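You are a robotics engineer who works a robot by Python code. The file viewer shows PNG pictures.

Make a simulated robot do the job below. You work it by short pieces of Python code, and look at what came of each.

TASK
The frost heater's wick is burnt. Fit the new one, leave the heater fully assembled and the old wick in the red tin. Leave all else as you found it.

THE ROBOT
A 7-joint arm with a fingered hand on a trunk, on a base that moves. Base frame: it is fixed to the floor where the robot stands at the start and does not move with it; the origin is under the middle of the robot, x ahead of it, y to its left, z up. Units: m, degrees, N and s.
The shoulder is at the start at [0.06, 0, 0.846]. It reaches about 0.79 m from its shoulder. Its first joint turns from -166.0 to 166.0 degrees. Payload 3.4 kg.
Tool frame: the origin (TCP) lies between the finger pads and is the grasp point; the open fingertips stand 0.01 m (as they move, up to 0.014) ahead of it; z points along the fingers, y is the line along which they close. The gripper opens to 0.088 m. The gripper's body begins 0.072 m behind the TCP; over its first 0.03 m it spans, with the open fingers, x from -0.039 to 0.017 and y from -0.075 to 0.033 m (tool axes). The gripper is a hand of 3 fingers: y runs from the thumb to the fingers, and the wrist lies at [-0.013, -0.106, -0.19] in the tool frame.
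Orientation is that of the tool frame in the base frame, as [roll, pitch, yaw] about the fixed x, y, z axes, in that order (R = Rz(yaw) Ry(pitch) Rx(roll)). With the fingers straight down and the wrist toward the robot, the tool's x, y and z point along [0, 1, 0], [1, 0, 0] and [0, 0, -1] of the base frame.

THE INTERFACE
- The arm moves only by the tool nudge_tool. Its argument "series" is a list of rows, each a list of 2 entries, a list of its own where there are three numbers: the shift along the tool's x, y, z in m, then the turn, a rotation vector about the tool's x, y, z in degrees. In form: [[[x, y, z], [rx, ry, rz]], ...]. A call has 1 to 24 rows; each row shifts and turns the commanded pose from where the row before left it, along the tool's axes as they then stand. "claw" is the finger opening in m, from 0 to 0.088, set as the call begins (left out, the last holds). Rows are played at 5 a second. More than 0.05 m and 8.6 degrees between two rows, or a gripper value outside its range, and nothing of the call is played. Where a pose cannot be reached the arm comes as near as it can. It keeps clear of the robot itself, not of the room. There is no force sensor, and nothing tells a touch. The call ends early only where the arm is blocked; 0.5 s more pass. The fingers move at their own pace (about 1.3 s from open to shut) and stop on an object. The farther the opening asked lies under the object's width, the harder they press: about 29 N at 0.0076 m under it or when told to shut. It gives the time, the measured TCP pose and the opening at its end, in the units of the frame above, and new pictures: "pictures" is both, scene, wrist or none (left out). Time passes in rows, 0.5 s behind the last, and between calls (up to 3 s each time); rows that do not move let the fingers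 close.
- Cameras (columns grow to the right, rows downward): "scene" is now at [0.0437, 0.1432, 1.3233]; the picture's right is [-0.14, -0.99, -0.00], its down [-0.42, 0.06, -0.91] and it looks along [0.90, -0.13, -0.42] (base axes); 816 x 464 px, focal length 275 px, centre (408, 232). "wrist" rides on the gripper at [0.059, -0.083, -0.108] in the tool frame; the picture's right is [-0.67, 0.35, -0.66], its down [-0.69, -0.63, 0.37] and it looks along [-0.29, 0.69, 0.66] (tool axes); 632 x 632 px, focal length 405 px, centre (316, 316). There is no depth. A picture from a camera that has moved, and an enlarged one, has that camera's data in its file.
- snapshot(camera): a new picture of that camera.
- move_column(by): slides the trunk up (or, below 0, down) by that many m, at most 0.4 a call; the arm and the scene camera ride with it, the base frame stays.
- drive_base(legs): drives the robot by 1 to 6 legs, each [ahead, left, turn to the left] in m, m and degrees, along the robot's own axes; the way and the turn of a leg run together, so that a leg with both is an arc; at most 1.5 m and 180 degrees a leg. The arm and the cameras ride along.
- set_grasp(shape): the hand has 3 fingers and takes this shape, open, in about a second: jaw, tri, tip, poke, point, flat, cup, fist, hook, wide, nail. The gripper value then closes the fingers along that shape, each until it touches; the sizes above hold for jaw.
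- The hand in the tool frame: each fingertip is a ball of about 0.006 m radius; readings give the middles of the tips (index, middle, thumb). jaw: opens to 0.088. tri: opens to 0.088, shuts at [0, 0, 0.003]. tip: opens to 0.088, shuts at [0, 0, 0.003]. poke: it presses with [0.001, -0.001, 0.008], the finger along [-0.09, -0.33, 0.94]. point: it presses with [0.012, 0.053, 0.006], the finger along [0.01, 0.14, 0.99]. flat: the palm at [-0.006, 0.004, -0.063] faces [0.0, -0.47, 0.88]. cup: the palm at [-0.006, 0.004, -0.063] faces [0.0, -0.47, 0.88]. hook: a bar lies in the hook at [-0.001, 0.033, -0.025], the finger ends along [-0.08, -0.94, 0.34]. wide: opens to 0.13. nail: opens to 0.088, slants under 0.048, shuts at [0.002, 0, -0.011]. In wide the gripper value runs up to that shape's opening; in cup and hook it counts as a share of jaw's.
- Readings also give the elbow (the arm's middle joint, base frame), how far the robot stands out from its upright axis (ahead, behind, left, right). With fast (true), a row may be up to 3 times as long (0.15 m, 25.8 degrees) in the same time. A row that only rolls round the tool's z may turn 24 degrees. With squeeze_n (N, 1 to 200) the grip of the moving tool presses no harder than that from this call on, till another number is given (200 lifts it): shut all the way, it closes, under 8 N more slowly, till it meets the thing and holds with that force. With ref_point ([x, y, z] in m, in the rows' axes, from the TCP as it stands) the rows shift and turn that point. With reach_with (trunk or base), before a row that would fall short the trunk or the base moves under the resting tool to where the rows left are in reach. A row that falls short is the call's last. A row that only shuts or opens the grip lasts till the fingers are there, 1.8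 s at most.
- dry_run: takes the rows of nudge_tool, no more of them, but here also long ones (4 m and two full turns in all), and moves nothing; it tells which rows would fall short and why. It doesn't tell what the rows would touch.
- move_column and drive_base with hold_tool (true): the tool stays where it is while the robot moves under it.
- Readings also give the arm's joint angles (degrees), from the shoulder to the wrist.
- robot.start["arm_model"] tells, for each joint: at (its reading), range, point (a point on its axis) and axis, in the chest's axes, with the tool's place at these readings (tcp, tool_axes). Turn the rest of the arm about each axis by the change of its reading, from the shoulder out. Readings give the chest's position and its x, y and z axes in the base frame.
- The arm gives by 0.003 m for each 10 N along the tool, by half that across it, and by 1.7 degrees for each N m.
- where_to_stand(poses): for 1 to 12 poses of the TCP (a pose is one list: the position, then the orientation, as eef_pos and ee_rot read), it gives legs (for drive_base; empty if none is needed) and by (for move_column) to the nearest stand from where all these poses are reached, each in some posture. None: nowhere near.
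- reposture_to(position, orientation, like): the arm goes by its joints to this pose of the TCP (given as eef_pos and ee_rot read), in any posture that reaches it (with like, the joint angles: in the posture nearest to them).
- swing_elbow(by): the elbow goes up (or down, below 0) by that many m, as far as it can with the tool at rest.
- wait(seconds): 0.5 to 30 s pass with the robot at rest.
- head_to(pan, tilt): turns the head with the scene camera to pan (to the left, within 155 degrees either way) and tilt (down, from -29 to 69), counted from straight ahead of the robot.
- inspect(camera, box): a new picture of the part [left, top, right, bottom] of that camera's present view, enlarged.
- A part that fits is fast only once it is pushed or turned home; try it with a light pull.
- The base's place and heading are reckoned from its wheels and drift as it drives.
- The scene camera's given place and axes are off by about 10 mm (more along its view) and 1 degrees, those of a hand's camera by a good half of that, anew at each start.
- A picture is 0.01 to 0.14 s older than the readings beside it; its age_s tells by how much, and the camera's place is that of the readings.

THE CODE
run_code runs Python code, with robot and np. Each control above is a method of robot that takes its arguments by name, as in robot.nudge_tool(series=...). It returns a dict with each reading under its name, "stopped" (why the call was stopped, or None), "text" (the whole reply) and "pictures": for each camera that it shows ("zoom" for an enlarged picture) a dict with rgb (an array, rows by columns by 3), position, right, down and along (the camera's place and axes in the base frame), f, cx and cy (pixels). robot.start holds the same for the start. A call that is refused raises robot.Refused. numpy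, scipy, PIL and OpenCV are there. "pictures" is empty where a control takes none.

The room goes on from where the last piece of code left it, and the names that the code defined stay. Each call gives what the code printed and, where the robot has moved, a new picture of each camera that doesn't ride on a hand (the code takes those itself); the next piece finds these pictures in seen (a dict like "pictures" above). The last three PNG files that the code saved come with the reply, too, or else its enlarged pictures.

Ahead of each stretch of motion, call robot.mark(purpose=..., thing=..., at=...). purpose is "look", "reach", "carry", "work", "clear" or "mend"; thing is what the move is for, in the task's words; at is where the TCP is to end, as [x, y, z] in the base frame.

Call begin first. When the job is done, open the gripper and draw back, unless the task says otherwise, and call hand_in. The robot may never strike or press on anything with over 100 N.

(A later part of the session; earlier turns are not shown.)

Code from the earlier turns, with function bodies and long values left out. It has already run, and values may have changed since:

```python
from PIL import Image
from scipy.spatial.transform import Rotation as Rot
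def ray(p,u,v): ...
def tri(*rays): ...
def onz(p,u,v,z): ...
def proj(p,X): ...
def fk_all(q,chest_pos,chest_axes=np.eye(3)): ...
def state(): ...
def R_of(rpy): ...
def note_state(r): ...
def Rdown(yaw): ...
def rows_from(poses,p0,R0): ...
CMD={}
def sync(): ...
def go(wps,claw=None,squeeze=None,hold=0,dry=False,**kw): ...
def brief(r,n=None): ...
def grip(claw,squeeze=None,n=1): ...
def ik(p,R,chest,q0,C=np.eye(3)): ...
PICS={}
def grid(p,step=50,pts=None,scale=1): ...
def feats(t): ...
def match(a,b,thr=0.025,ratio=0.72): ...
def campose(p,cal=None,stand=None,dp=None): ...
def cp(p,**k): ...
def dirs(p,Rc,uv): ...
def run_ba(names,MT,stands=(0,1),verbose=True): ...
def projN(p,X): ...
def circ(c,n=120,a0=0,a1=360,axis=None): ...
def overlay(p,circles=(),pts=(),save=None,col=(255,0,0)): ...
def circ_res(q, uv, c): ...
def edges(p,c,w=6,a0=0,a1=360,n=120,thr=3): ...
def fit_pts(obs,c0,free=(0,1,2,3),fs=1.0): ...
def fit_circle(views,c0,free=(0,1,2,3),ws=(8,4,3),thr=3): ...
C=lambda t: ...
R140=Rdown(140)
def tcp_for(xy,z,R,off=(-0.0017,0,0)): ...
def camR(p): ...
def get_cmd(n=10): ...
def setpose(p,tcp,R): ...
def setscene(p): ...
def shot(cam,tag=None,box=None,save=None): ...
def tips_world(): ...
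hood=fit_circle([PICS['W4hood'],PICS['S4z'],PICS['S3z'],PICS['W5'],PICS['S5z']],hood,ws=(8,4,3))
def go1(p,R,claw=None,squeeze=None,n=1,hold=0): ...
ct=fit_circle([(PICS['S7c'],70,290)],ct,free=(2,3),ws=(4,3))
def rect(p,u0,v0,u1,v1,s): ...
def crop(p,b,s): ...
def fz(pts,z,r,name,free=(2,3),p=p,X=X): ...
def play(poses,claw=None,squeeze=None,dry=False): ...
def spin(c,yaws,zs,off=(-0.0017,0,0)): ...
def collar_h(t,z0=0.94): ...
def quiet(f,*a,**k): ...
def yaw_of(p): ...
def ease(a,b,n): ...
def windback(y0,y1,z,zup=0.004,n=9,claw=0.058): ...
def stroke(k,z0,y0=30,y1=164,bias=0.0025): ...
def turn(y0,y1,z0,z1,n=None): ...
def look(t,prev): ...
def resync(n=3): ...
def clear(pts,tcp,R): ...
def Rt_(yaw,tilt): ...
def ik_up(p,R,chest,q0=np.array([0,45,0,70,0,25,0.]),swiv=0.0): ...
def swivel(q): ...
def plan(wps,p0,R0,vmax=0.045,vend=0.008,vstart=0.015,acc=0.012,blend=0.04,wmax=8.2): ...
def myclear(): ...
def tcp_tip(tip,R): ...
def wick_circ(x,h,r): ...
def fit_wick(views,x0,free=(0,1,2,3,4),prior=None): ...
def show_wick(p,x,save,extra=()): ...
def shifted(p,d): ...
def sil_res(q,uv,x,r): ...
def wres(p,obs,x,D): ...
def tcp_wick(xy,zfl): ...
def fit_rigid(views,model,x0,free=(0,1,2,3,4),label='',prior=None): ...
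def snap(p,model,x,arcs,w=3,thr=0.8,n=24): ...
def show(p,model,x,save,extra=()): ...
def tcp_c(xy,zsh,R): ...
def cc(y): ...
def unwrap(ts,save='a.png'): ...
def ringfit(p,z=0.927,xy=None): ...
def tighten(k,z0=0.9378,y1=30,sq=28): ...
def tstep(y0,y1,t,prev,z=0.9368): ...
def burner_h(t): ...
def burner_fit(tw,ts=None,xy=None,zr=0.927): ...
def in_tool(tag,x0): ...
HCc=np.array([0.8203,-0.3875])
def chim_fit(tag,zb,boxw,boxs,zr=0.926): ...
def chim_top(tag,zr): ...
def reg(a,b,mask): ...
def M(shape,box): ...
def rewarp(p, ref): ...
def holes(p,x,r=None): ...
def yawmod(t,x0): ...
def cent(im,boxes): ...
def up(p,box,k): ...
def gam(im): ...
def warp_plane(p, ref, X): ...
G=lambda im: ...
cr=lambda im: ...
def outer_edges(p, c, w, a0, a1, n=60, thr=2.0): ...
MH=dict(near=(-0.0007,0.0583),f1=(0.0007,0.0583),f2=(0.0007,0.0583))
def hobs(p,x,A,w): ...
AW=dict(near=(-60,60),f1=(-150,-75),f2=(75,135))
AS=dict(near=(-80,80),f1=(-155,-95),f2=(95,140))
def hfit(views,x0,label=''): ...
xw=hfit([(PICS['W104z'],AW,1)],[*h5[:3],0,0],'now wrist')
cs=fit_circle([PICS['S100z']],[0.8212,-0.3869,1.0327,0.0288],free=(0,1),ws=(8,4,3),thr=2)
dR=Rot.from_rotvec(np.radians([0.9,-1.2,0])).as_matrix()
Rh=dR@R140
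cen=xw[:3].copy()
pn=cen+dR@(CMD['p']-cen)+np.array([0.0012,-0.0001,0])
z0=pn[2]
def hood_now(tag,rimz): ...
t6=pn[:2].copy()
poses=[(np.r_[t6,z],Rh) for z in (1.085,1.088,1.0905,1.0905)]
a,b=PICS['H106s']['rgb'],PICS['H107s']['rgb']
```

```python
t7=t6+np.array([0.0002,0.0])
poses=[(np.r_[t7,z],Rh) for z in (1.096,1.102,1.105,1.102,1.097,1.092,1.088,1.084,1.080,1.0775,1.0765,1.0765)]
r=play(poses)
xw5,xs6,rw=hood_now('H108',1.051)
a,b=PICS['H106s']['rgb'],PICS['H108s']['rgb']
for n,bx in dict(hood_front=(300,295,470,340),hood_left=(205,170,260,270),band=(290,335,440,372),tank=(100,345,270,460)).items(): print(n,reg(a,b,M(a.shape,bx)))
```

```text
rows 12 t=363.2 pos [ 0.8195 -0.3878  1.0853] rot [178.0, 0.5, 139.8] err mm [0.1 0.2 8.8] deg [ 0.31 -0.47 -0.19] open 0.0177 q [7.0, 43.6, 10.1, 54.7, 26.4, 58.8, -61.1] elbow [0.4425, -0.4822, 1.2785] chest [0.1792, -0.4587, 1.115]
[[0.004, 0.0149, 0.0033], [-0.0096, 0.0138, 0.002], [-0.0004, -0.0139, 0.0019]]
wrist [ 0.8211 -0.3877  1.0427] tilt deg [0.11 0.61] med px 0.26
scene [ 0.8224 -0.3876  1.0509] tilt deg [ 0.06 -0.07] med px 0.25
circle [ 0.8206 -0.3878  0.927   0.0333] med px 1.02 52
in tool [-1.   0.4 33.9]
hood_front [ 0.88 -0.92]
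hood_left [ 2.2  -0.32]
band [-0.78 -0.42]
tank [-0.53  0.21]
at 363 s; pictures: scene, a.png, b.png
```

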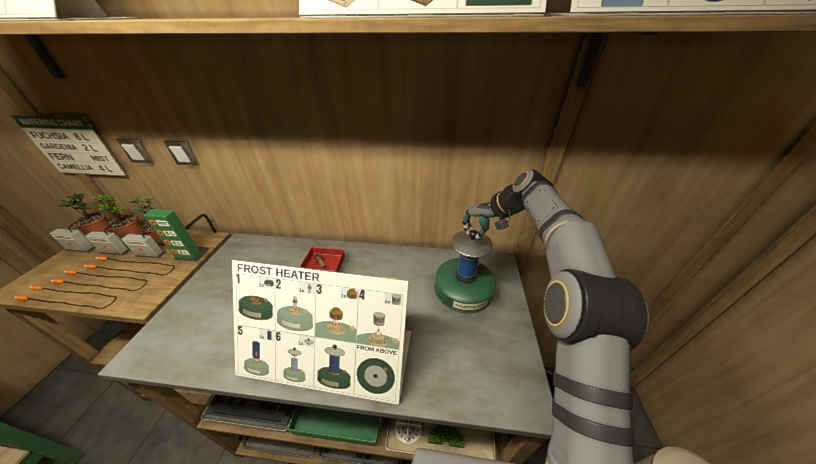

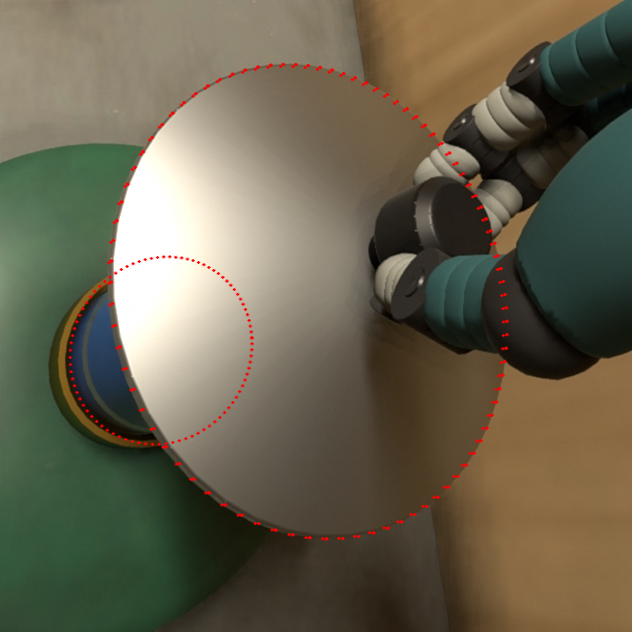

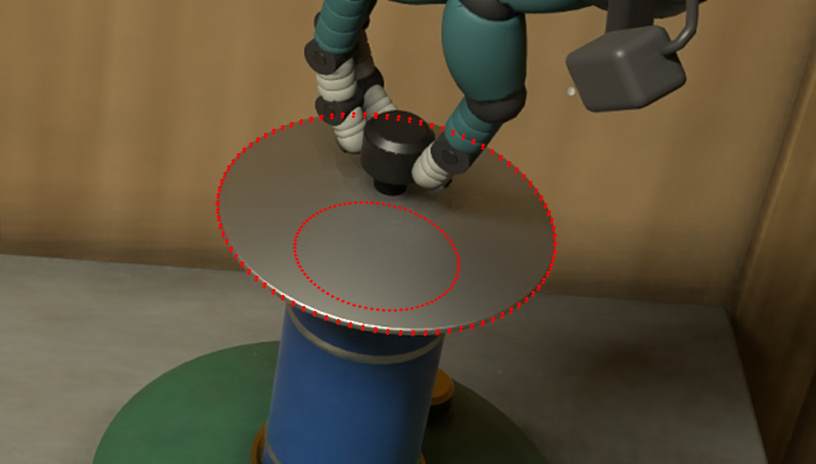

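```python
poses=[(np.r_[t7,z],Rh) for z in (1.081,1.086,1.0893,1.0893)]
r=play(poses)
xw6,xs7,rw=hood_now('H109',1.0515)
a,b=PICS['H108s']['rgb'],PICS['H109s']['rgb']
for n,bx in dict(hood_front=(300,295,470,340),hood_left=(205,170,260,270),band=(290,335,440,372),tank=(100,345,270,460)).items(): print(n,reg(a,b,M(a.shape,bx)))
```

```text
rows 4 t=364.4 pos [ 0.8208 -0.3879  1.0885] rot [178.6, 0.4, 140.1] err mm [ 1.4  0.1 -0.8] deg [-0.08 -0.01  0.1 ] open 0.0173 q [6.7, 43.9, 9.8, 53.1, 25.9, 60.4, -60.2] elbow [0.444, -0.4812, 1.2763] chest [0.1819, -0.4592, 1.114]
[[0.004, 0.0149, 0.0033], [-0.0096, 0.0138, 0.002], [-0.001, -0.0138, 0.002]]
wrist [ 0.8218 -0.3882  1.0542] tilt deg [-0.29 -0.63] med px 0.25
scene [ 0.8237 -0.3881  1.0534] tilt deg [-0.43 -0.68] med px 0.25
circle [ 0.8206 -0.3877  0.927   0.0333] med px 0.25 120
in tool [-1.8  0.4 35.2]
hood_front [ 2.48 -6.21]
hood_left [ 3.25 -5.25]
band [1.67 0.02]
tank [ 0.84 -0.38]
at 364 s; pictures: scene, a.png, b.png
```

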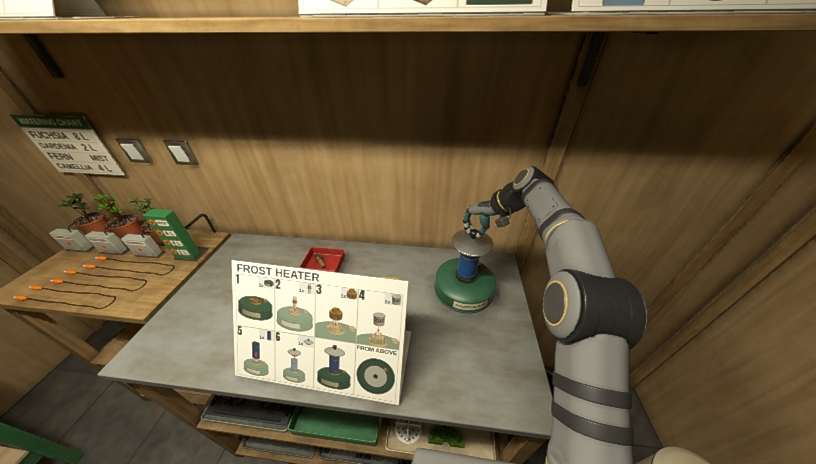

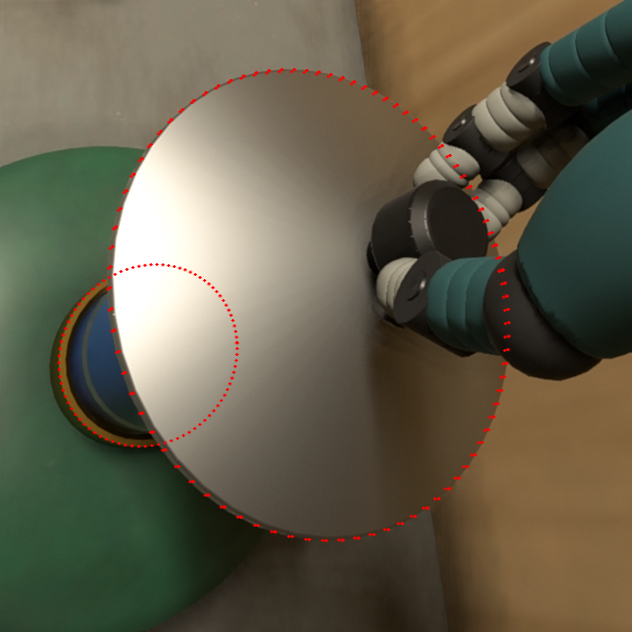

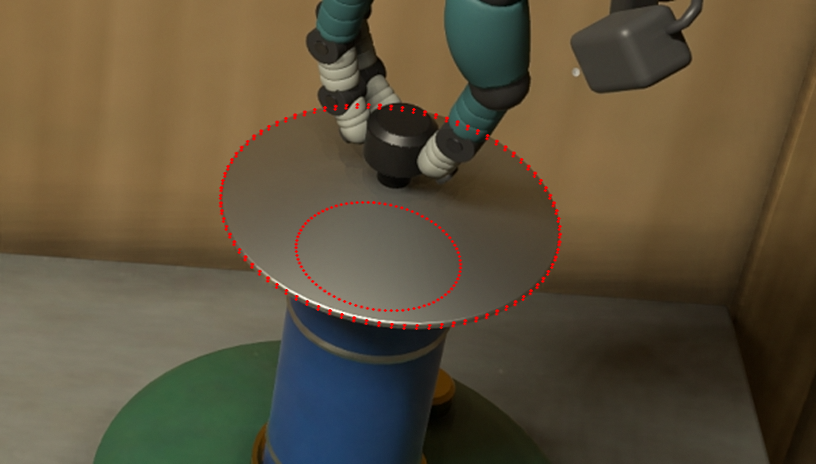

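```python
t8=t7+np.array([-0.0008,0.0004])
robot.mark(purpose="carry",thing="hood",at=[float(t8[0]),float(t8[1]),1.0845])
r=play([(np.r_[t8,z],Rh) for z in (1.087,1.0845,1.0845)])
robot.mark(purpose="clear",thing="hood",at=[0.64,-0.46,1.16])
r=grip(0.06,20,2)
wps=[(np.r_[t8,1.128],Rh),([0.74,-0.42,1.15],R140),([0.64,-0.46,1.16],R140)]
poses=plan(wps,CMD['p'],CMD['R'],blend=0.015,vstart=0.012)
print(np.round([p for p,_ in poses],3).tolist())
txt=robot.dry_run(series=rows_from(poses,CMD['p'],CMD['R']))['text'];print(txt)
if r['opening']>0.045 and 'every row is in reach' in txt:
    r=play(poses,claw=0.085)
    S=shot('scene','FIN',[405,222,535,322],save='a.png');w=shot('wrist','FINw',save='b.png');T=shot('scene','FINt',[292,238,356,280],save='c.png')
```

```text
rows 3 t=365.0 pos [ 0.8188 -0.3878  1.0873] rot [178.4, 0.3, 140.0] err mm [ 0.2 -0.2  2.8] deg [ 0.13 -0.06  0.01] open 0.0173 q [6.9, 43.6, 10.0, 54.3, 26.1, 59.6, -60.6] elbow [0.4454, -0.482, 1.2805] chest [0.1818, -0.4593, 1.1141]
[[0.004, 0.0149, 0.0033], [-0.0096, 0.0138, 0.002], [-0.001, -0.0138, 0.002]]
rows 2 t=366.8 pos [ 0.8175 -0.3877  1.0847] rot [178.5, 0.3, 140.1] err mm [-1.1 -0.1  0.2] deg [0.06 0.01 0.1 ] open 0.0577 q [6.9, 43.5, 10.0, 54.8, 26.2, 59.3, -60.8] elbow [0.4454, -0.482, 1.2805] chest [0.1819, -0.4593, 1.114]
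[[0.0049, 0.0344, 0.0023], [-0.0086, 0.0357, 0.0035], [0.0002, -0.0369, 0.002]]
[[0.819, -0.388, 1.096], [0.818, -0.388, 1.117], [0.801, -0.395, 1.133], [0.765, -0.41, 1.143], [0.724, -0.426, 1.152], [0.692, -0.439, 1.155], [0.669, -0.448, 1.157], [0.655, -0.454, 1.159], [0.647, -0.457, 1.159], [0.64, -0.46, 1.16]]
every row is in reach
fingertips at the last pose, as now bent (base frame): [[0.659, -0.43, 1.158], [0.669, -0.439, 1.158], [0.616, -0.488, 1.159]]
rows 10 t=369.9 pos [ 0.6402 -0.4603  1.1607] rot [-179.9, -0.1, 140.1] err mm [ 0.2 -0.3  0.7] deg [-0.01  0.14  0.1 ] open 0.0777 q [17.9, 1.6, 3.7, 99.1, 36.3, 66.5, -75.9] elbow [0.2815, -0.4705, 1.3739] chest [0.1804, -0.4572, 1.1152]
[[0.0057, 0.0483, 0.0027], [-0.0095, 0.0474, 0.0029], [0.0001, -0.0483, 0.0008]]
at 372 s; pictures: scene, a.png, b.png, c.png
```

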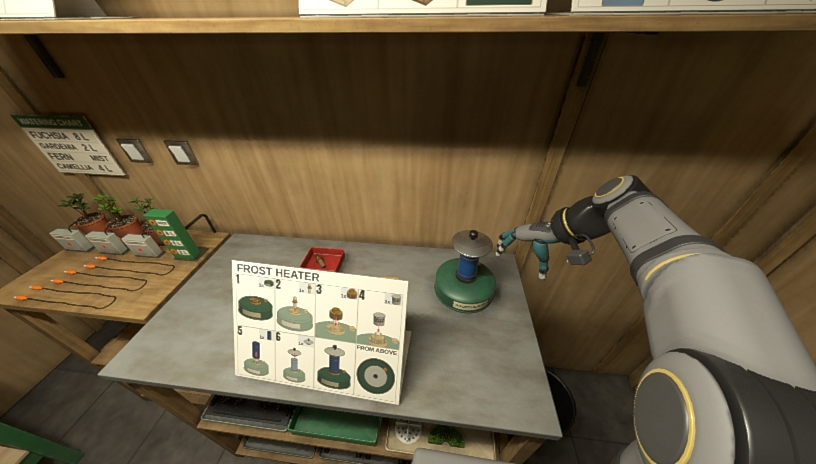

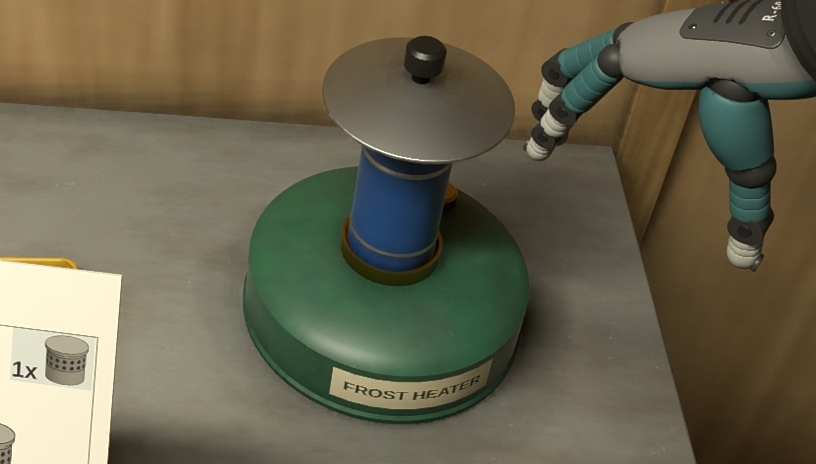

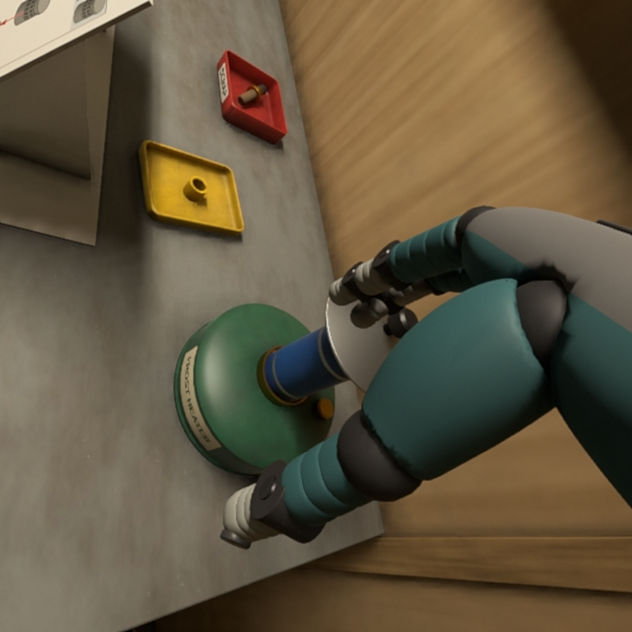

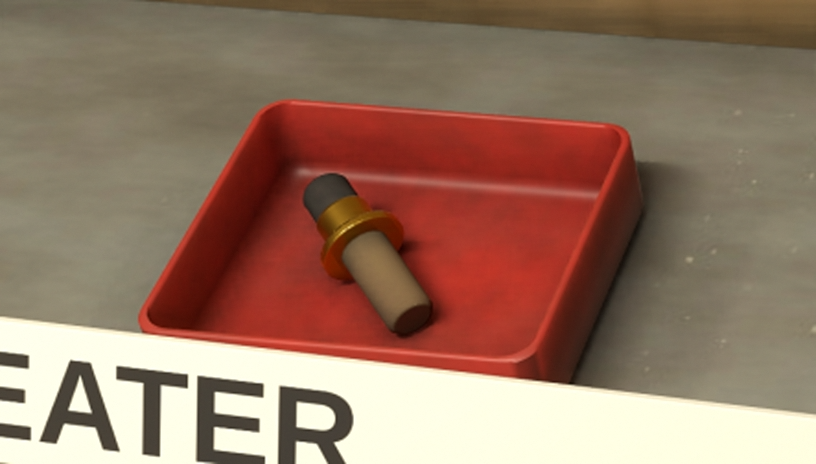

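```python
S=shot('scene','FIN2',[425,222,525,290])
AS2=dict(near=(-80,80),f1=(-155,-95),f2=(95,155))
xf=hfit([(S,AS2,1)],[0.823,-0.3872,1.051,0,0],'final');print('chimney top',cs)
for t in ['S3z','S4z']:
    try: hfit([(PICS[t],AS2,1)],[*hood[:3],0,0],t)
    except Exception as e: print(t,e)
print('orig chimney top',ct)
o=warp_plane(PICS['S3z'],PICS['FIN'],np.array([0.81,-0.387,0.97]))
Image.fromarray(np.hstack([o[:,200:580],PICS['FIN']['rgb'][:,200:580]])).save('a.png')
Image.fromarray(np.vstack([PICS['S2']['rgb'],shot('scene','FINall')['rgb']])).save('b.png')
```

```text
final [ 0.8231 -0.3874  1.05  ] tilt deg [ 0.19 -0.06] med px 0.24
chimney top [ 0.8232 -0.3872  1.0327  0.0288]
S3z [ 0.825  -0.3856  1.0508] tilt deg [0.3  0.43] med px 0.24
S4z [ 0.8253 -0.3863  1.0504] tilt deg [0.39 0.25] med px 0.25
orig chimney top [ 0.8235 -0.3857  1.0336  0.029 ]
at 376 s; pictures: a.png, b.png
```

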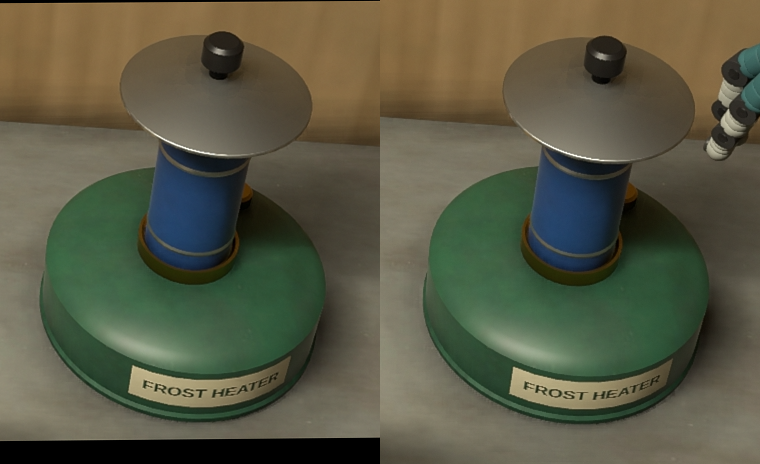

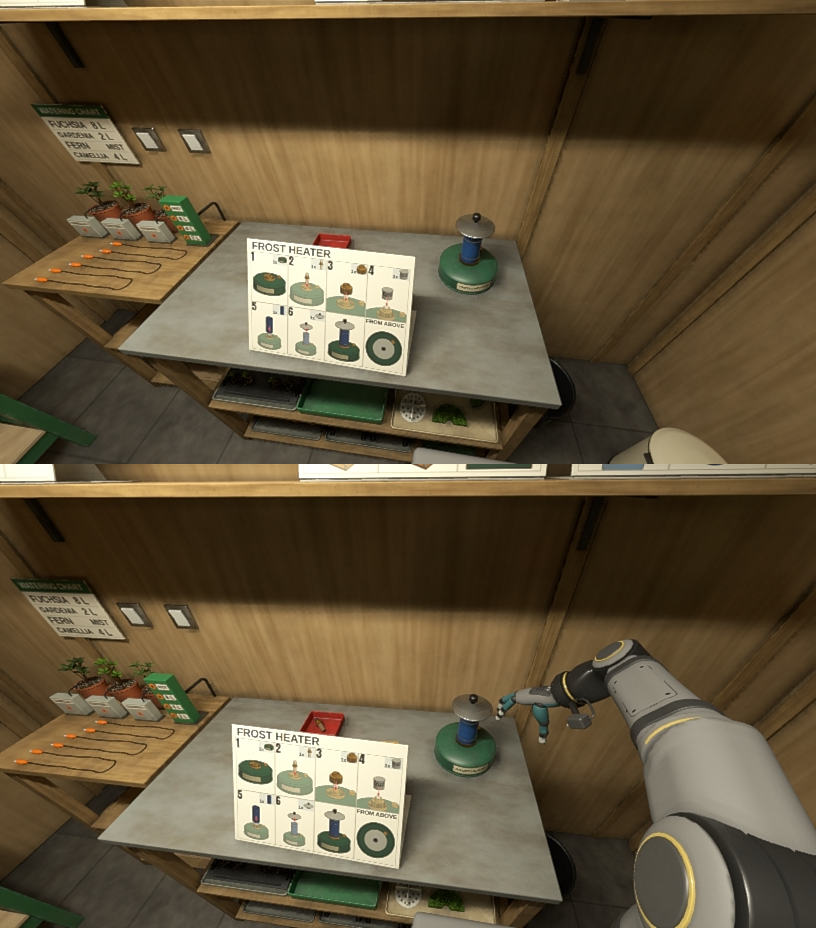

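Request:
hand_in()

```text
Handed in.
```

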